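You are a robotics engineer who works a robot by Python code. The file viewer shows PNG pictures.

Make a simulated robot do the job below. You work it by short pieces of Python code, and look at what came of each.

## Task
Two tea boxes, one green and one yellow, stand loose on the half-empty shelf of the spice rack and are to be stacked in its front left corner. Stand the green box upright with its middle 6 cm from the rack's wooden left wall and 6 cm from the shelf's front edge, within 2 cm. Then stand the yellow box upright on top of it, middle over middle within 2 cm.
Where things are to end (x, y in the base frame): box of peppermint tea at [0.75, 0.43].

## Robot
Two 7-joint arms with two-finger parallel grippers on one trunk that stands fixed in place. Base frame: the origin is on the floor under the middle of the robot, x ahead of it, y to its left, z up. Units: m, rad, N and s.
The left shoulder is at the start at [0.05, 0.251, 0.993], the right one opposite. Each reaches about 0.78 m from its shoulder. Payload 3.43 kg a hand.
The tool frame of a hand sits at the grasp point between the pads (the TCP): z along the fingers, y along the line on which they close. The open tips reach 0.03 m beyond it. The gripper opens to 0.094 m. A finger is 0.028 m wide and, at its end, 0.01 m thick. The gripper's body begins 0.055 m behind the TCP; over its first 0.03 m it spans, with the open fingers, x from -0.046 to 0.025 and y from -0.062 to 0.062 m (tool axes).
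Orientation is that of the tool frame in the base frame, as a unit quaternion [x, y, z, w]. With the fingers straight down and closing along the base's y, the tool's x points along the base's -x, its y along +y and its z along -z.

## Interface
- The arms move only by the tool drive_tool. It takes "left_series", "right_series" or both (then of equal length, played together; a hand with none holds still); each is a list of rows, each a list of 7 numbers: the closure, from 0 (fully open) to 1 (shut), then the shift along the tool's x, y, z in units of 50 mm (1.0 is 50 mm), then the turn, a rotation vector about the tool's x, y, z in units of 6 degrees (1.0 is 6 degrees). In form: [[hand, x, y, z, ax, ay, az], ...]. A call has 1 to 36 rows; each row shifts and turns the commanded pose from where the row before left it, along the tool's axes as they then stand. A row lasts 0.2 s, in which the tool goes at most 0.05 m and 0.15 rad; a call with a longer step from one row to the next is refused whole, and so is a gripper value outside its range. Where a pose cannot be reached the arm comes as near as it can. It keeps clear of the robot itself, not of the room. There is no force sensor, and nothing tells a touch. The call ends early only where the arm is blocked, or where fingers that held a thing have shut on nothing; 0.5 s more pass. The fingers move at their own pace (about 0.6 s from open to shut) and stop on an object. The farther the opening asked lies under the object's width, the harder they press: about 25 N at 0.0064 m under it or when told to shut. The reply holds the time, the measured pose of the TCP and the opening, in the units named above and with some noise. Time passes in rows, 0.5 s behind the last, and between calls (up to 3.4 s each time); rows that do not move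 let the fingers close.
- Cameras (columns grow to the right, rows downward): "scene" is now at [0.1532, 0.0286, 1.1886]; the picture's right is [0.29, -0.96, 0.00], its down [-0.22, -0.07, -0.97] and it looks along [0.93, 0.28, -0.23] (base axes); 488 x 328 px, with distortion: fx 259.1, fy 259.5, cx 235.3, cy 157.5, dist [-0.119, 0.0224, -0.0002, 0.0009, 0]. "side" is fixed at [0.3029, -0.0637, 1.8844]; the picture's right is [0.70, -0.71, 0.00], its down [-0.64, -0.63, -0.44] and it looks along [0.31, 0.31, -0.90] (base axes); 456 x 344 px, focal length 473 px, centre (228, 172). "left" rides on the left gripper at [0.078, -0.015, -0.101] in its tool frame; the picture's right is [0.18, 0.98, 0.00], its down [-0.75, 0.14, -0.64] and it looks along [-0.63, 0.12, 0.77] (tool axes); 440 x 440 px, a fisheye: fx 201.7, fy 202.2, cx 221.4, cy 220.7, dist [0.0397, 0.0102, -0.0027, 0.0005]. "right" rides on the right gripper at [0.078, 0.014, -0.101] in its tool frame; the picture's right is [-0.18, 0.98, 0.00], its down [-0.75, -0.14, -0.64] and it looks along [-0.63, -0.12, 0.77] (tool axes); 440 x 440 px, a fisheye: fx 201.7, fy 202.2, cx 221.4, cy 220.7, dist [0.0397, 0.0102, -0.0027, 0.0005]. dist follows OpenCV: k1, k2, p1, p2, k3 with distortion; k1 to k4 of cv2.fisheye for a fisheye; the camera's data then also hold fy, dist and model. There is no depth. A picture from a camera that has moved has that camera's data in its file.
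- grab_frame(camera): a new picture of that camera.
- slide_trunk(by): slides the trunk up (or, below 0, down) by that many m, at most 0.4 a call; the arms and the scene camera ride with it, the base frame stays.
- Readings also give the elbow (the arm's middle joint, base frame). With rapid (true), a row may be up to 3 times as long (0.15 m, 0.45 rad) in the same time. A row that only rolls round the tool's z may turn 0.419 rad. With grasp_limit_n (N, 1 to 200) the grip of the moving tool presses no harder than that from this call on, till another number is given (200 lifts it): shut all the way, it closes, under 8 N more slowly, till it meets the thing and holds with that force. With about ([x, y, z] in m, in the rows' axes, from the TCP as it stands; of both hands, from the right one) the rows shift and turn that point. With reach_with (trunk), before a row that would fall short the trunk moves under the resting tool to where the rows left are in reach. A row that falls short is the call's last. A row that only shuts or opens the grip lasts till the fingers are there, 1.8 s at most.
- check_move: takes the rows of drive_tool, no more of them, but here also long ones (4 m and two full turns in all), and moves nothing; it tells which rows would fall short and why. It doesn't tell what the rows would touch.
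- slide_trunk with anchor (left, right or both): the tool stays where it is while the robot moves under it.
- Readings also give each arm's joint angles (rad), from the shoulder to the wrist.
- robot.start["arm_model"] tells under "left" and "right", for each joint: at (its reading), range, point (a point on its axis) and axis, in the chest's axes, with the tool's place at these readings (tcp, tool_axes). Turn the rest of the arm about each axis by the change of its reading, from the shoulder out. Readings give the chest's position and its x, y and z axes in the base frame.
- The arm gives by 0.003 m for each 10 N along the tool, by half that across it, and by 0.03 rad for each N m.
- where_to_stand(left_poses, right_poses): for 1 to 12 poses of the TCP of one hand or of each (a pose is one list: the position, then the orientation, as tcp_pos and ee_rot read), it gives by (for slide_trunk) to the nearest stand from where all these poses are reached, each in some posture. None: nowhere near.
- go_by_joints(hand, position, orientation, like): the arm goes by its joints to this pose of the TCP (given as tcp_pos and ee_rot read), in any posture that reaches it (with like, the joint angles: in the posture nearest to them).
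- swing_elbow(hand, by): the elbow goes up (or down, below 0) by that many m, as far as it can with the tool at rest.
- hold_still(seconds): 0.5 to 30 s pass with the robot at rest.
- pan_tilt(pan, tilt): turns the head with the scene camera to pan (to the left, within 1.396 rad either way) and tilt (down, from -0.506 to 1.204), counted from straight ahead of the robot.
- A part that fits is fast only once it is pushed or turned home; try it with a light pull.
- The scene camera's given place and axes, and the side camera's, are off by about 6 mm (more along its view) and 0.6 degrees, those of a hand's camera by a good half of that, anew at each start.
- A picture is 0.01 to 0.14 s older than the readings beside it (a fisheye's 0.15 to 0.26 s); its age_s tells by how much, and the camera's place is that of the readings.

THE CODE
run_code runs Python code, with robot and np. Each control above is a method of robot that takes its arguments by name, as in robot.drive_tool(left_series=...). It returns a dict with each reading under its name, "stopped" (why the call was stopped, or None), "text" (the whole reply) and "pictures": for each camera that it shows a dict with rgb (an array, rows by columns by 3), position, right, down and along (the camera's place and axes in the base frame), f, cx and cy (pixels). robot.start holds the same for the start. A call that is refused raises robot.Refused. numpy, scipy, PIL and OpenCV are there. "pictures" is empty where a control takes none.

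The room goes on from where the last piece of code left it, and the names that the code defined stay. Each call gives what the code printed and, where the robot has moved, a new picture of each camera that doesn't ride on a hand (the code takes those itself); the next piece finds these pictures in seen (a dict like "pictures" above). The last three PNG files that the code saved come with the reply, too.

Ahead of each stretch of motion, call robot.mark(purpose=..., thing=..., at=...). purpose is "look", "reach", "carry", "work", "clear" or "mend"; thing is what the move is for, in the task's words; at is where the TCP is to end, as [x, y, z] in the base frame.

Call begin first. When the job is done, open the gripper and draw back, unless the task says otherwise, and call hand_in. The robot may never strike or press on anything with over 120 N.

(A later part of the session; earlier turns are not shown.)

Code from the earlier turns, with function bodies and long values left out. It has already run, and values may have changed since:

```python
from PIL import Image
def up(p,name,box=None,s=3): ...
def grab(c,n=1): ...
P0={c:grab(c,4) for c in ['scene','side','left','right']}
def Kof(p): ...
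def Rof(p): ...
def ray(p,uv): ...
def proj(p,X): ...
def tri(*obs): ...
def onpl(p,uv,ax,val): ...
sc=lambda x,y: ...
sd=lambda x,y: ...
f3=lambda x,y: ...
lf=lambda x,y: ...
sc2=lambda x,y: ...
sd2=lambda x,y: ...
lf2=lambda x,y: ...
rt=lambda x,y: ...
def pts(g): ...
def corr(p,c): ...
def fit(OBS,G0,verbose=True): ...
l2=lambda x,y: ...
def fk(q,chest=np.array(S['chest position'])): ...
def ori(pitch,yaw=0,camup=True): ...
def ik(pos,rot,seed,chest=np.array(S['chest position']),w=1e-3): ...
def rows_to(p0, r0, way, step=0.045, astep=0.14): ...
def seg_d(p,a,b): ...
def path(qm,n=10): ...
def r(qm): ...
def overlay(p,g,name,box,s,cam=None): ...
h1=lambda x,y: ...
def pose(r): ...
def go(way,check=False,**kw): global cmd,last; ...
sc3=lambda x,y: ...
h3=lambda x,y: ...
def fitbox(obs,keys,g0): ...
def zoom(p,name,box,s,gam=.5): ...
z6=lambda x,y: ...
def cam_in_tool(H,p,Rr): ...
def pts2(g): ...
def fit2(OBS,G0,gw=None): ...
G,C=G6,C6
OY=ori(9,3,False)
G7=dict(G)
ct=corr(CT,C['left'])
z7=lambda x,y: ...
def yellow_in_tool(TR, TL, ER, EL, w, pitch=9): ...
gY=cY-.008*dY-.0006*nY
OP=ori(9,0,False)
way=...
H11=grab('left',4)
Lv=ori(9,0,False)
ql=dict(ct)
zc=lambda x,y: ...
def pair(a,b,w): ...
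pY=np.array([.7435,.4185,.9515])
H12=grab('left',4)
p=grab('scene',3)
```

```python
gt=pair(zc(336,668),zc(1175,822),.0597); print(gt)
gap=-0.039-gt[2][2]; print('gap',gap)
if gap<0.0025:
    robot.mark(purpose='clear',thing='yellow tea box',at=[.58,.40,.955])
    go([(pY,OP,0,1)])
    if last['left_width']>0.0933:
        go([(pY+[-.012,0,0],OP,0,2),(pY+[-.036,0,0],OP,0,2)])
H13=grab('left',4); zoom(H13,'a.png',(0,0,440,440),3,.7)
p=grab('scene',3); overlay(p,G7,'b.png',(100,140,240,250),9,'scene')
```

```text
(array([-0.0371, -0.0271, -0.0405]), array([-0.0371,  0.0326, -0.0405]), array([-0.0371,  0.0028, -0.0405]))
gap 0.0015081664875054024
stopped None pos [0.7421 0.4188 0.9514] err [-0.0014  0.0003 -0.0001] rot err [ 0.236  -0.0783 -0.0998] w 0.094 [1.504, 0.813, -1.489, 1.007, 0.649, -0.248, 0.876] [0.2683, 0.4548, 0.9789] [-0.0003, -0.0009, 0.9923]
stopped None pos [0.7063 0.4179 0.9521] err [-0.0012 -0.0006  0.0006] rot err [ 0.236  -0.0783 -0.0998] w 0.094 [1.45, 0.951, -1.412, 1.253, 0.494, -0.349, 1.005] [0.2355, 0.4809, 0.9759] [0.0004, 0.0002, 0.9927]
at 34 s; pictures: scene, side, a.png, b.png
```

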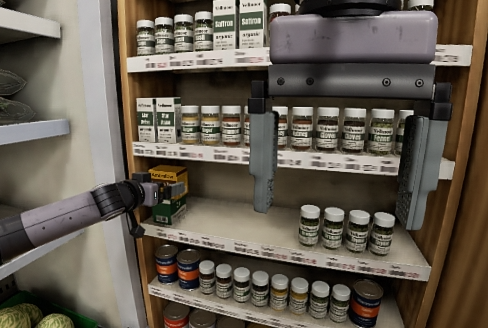

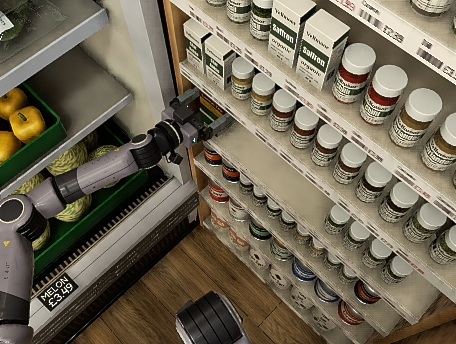

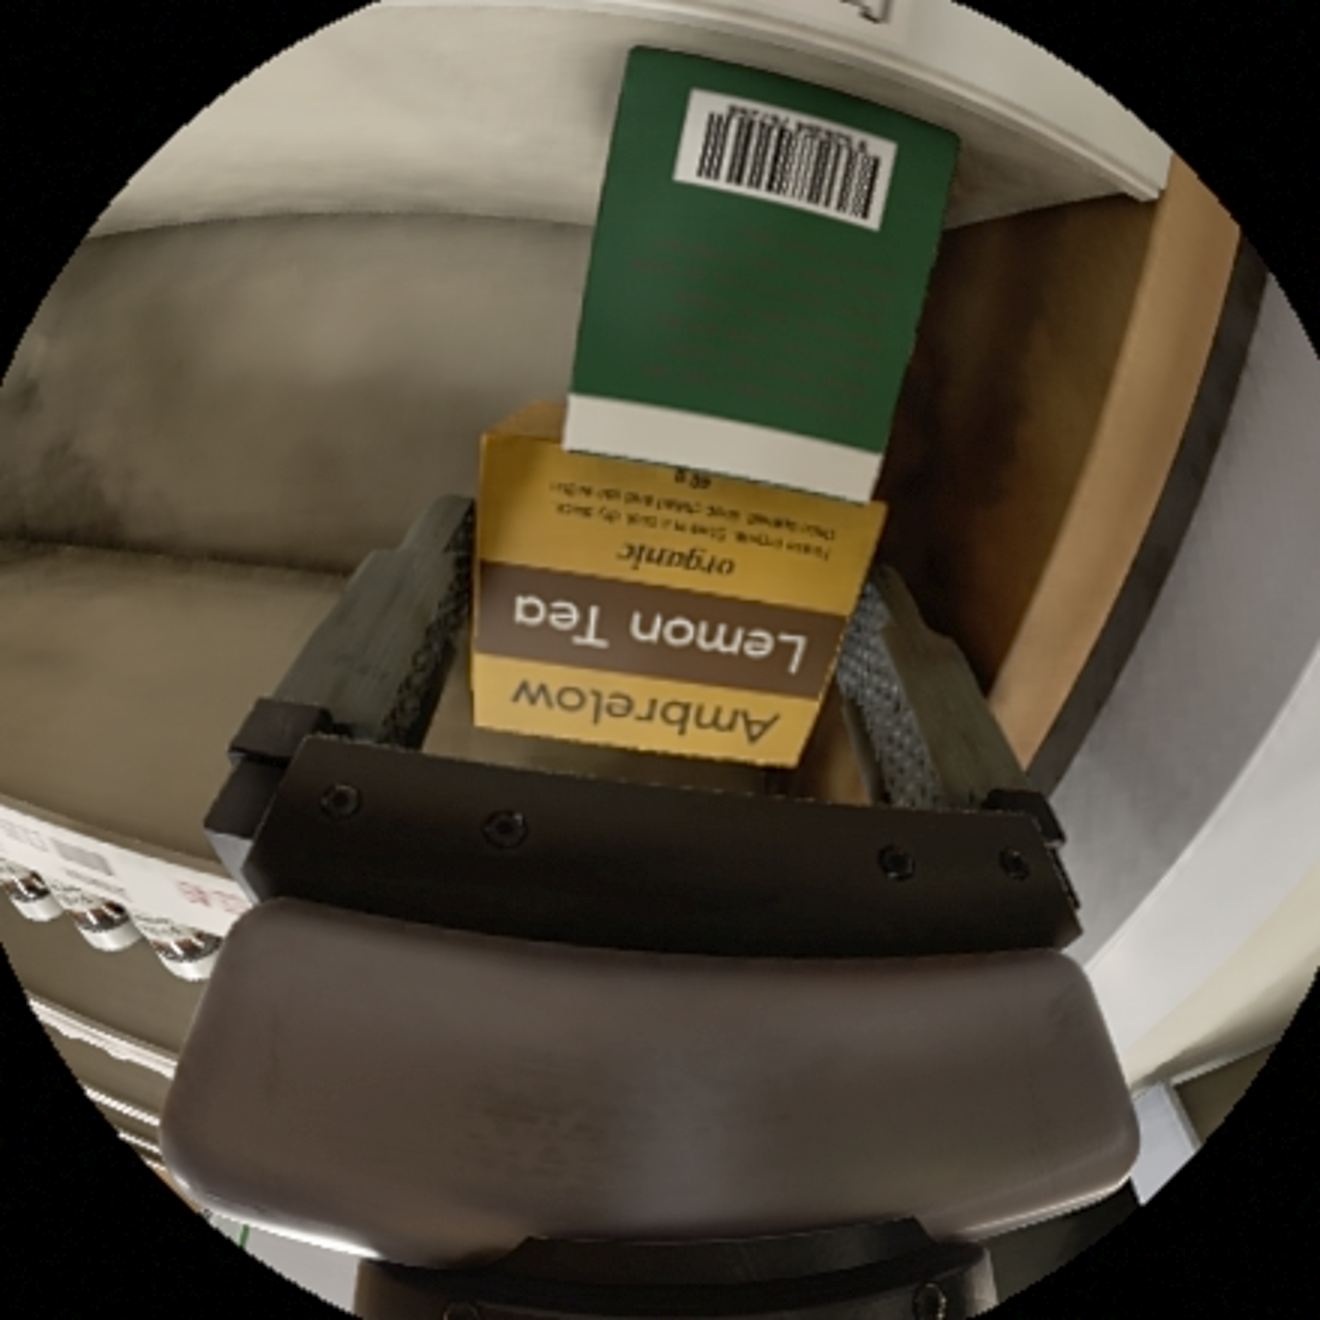

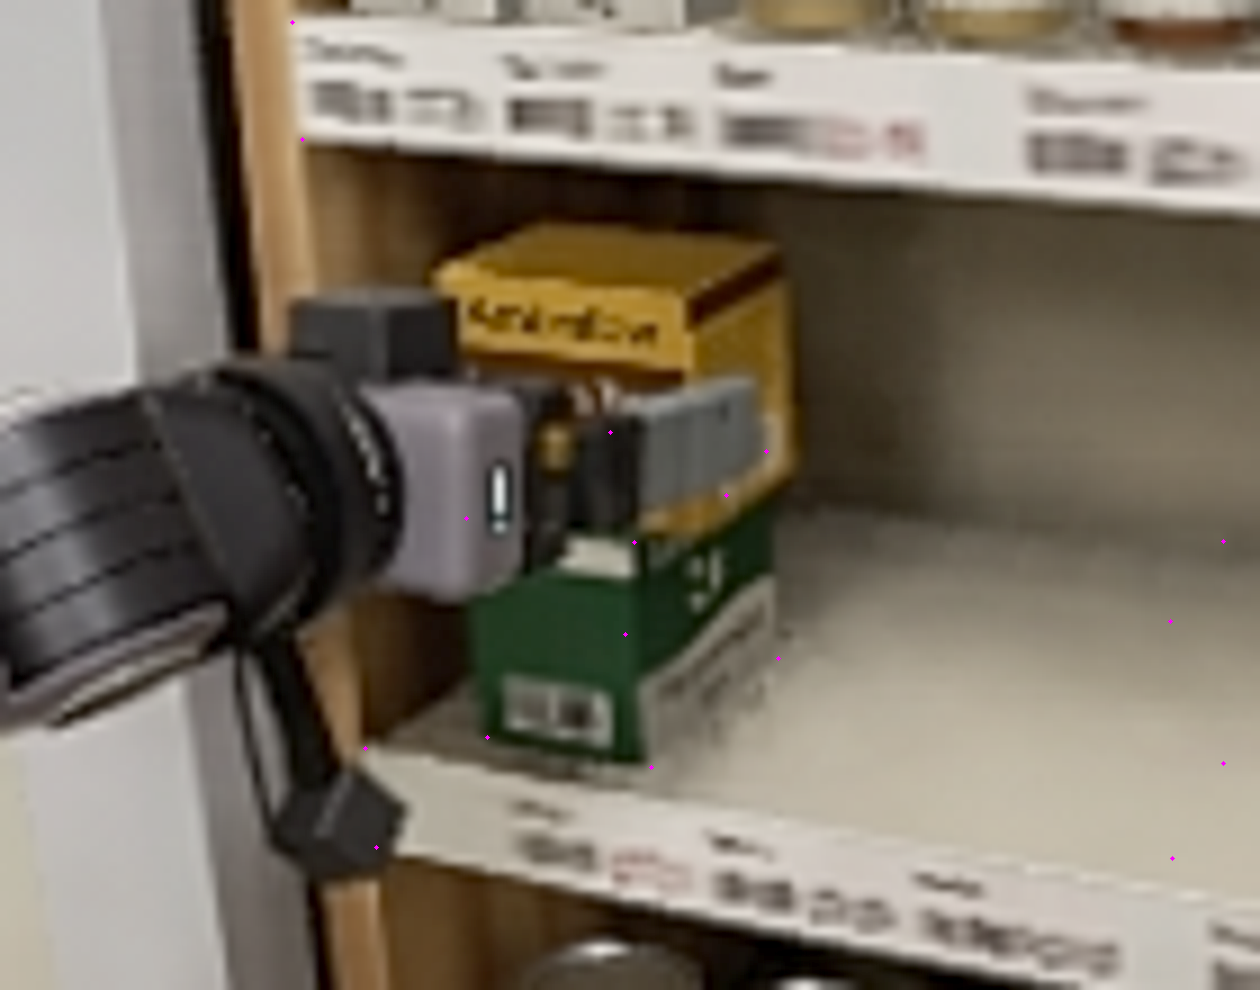

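```python
go([([.675,.4185,.9515],OP,0,2),([.58,.40,.955],OP,0,3)])
H14=grab('left',4); zoom(H14,'a.png',(130,70,330,250),7,.7)
PF={c:grab(c,4) for c in ('scene','side')}
overlay(PF['scene'],G7,'b.png',(100,140,240,250),9,'scene')
Image.fromarray(np.hstack([P0['side']['rgb'],PF['side']['rgb']])).resize((1824,688),Image.BICUBIC).save('c.png')
```

```text
stopped None pos [0.5779 0.4013 0.9556] err [-0.0021  0.0013  0.0006] rot err [ 0.2487 -0.2399  0.0617] w 0.094 [1.255, 1.337, -1.237, 1.909, 0.293, -0.593, 1.244] [0.1356, 0.5354, 0.9698] [0.0004, 0.0002, 0.9927]
at 35 s; pictures: scene, side, a.png, b.png, c.png
```

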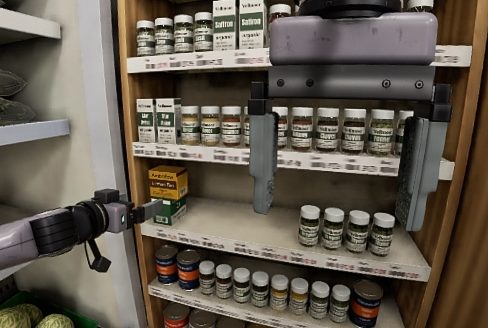

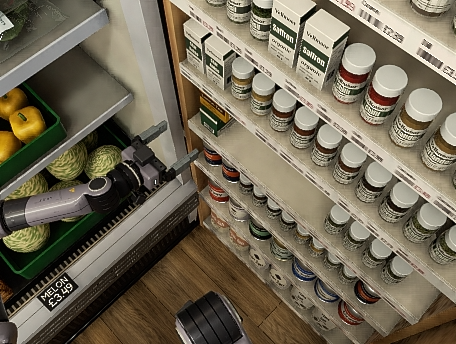

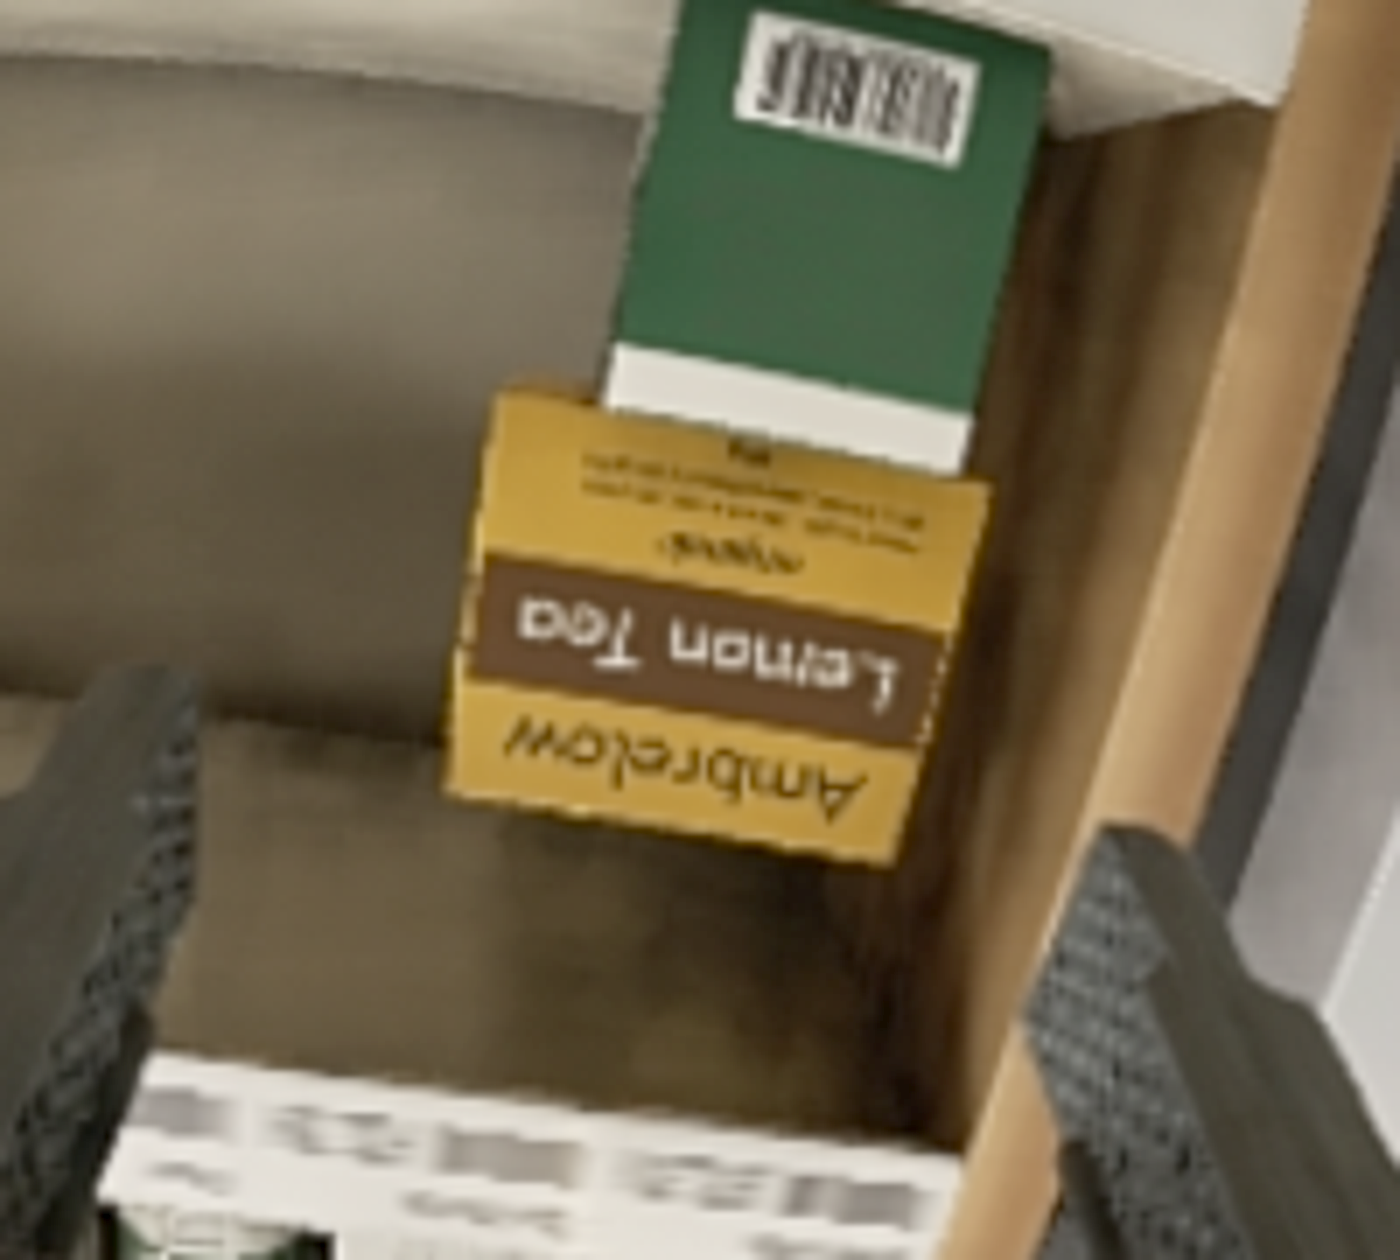

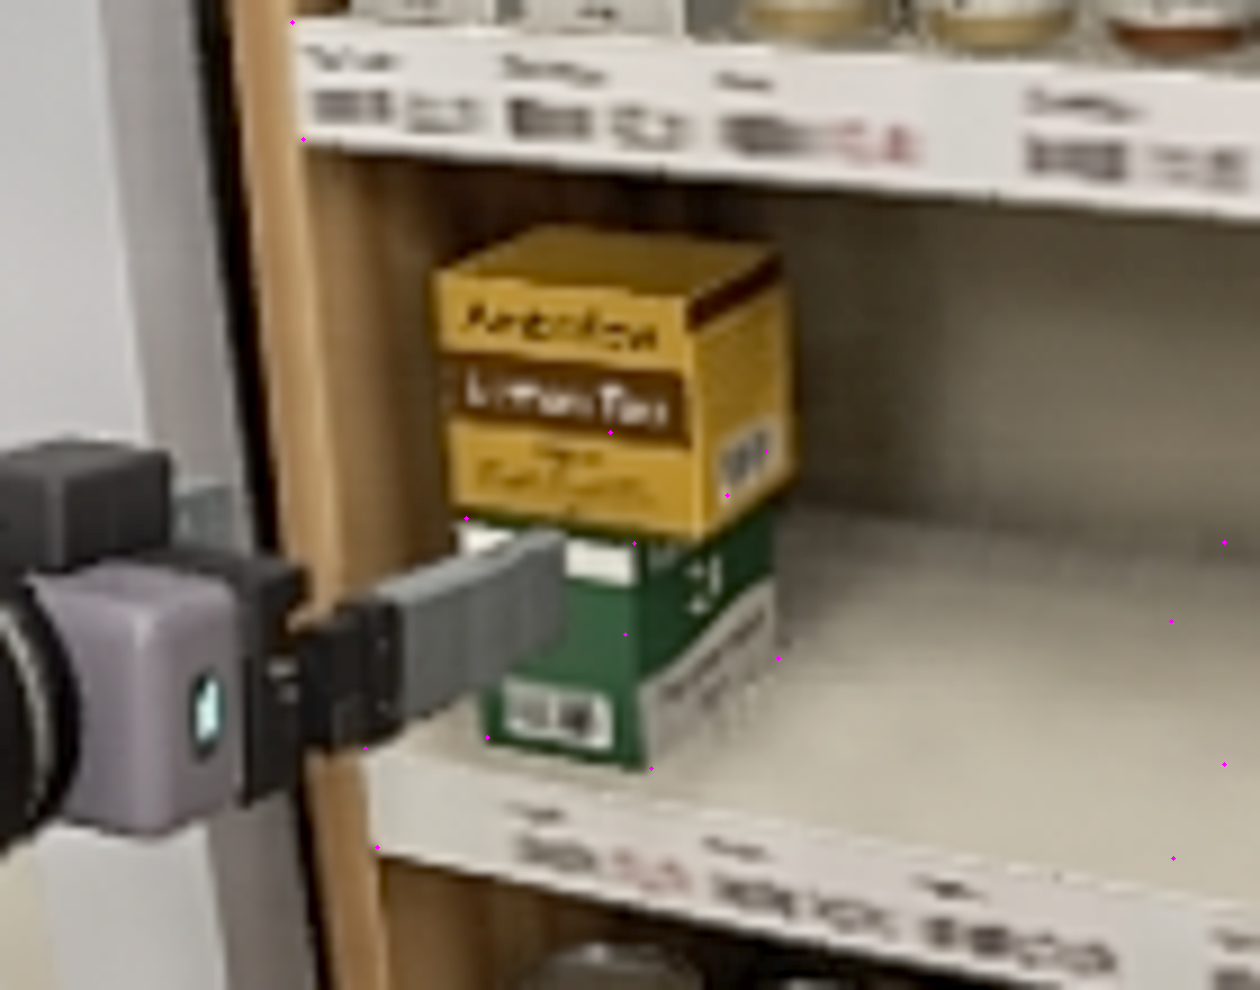

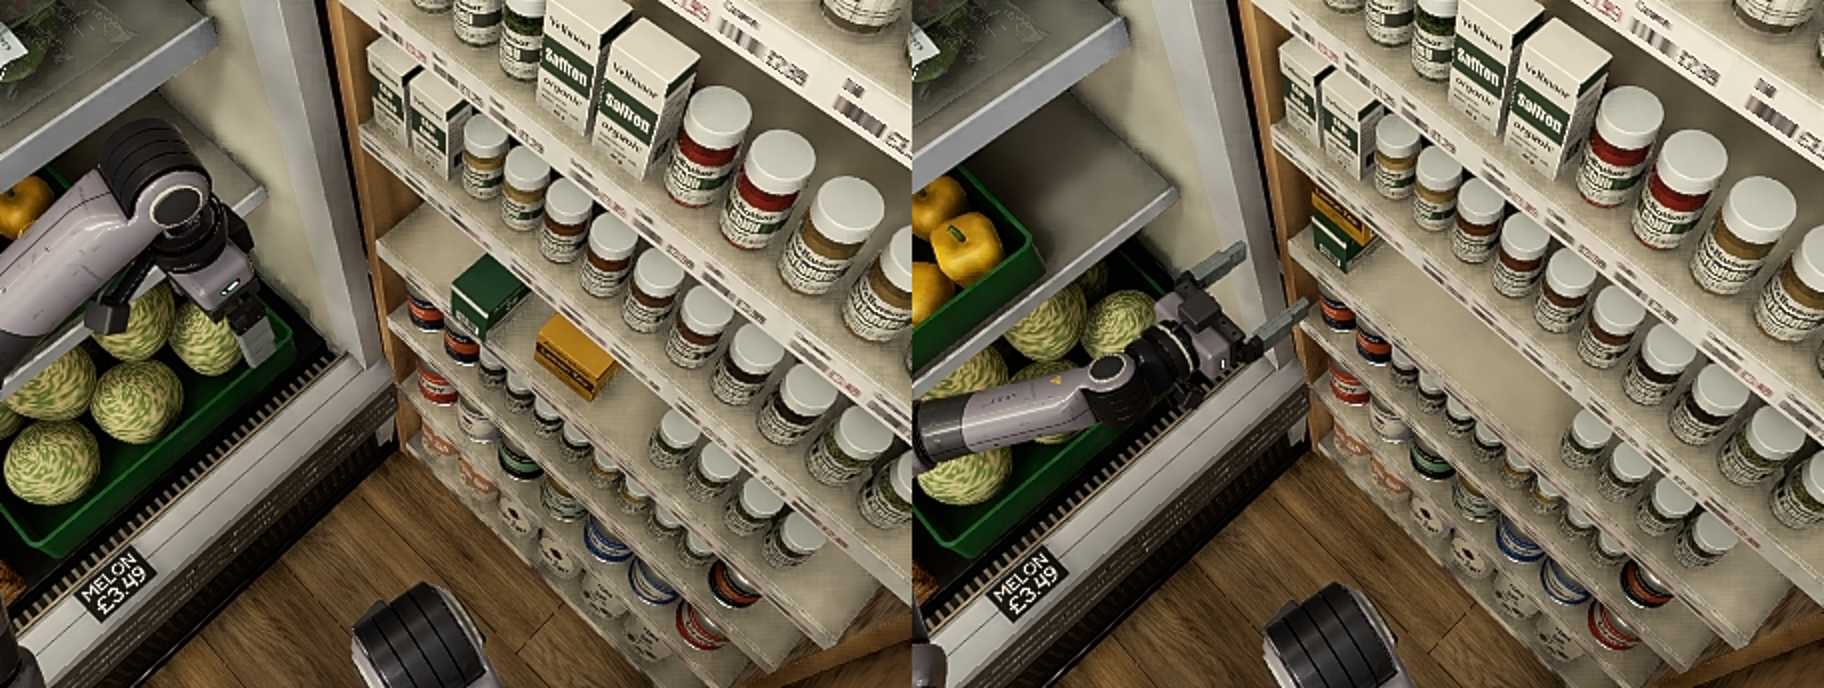

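```python
s9=lambda x,y:(100+x/9-.5,140+y/9-.5); h7=lambda x,y:(130+x/7-.5,70+y/7-.5)
og=[('scene',PF['scene'],k,s9(*v)) for k,v in dict(gBFL=(485,741),gBFR=(648,770),gTFL=(460,524),gTFR=(634,545)).items()]+[('left',H14,k,h7(*v)) for k,v in dict(gTFR=(602,407),gTFL=(962,476),gBFL=(1054,47)).items()]
gf=fitbox(og,['gx','gy'],G7)
Gy=dict(G7); Gy.update(sz=G7['sz']+G7['gh'],yx=.75,yy=.42,yyaw=0)
oy=[('scene',PF['scene'],k,s9(*v)) for k,v in dict(yTFL=(435,272),yTFR=(686,298),yTBR=(780,246),yBFR=(699,542),yBFL=(455,507),yBBR=(796,472)).items()]+[('left',H14,k,h7(*v)) for k,v in dict(yTFR=(442,795),yTFL=(895,868),yBFR=(495,393),yBFL=(994,483)).items()]
yf=fitbox(oy,['yx','yy'],Gy)
print('wall',G['sy']-gf['gy'],'edge',gf['gx']-G['sx'],'offset',yf['yx']-gf['gx'],yf['yy']-gf['gy'])
```

```text
{'gx': np.float64(0.7485), 'gy': np.float64(0.4227)} sd [0.001  0.0004] res [-0.6 -0.  -0.4  0.1 -0.1 -0.3 -0.8  0.1  0.2  2.3 -1.9  2.1 -0.8  2.7]
{'yx': np.float64(0.7468), 'yy': np.float64(0.4185)} sd [0.0008 0.0003] res [-0.3  0.8 -0.3  0.8 -0.1  0.9 -0.1 -0.1 -0.3 -0.2 -0.7  0.3  0.3 -0.6
 -0.7 -1.1  0.5  1.1 -1.1  1.6]
wall 0.06124190067423413 edge 0.05827725542381146 offset -0.0016867697619715738 -0.00419024152798686
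at 35 s; pictures: none, as the robot has not moved
```

Request:
hand_in()

```text
Handed in.
```

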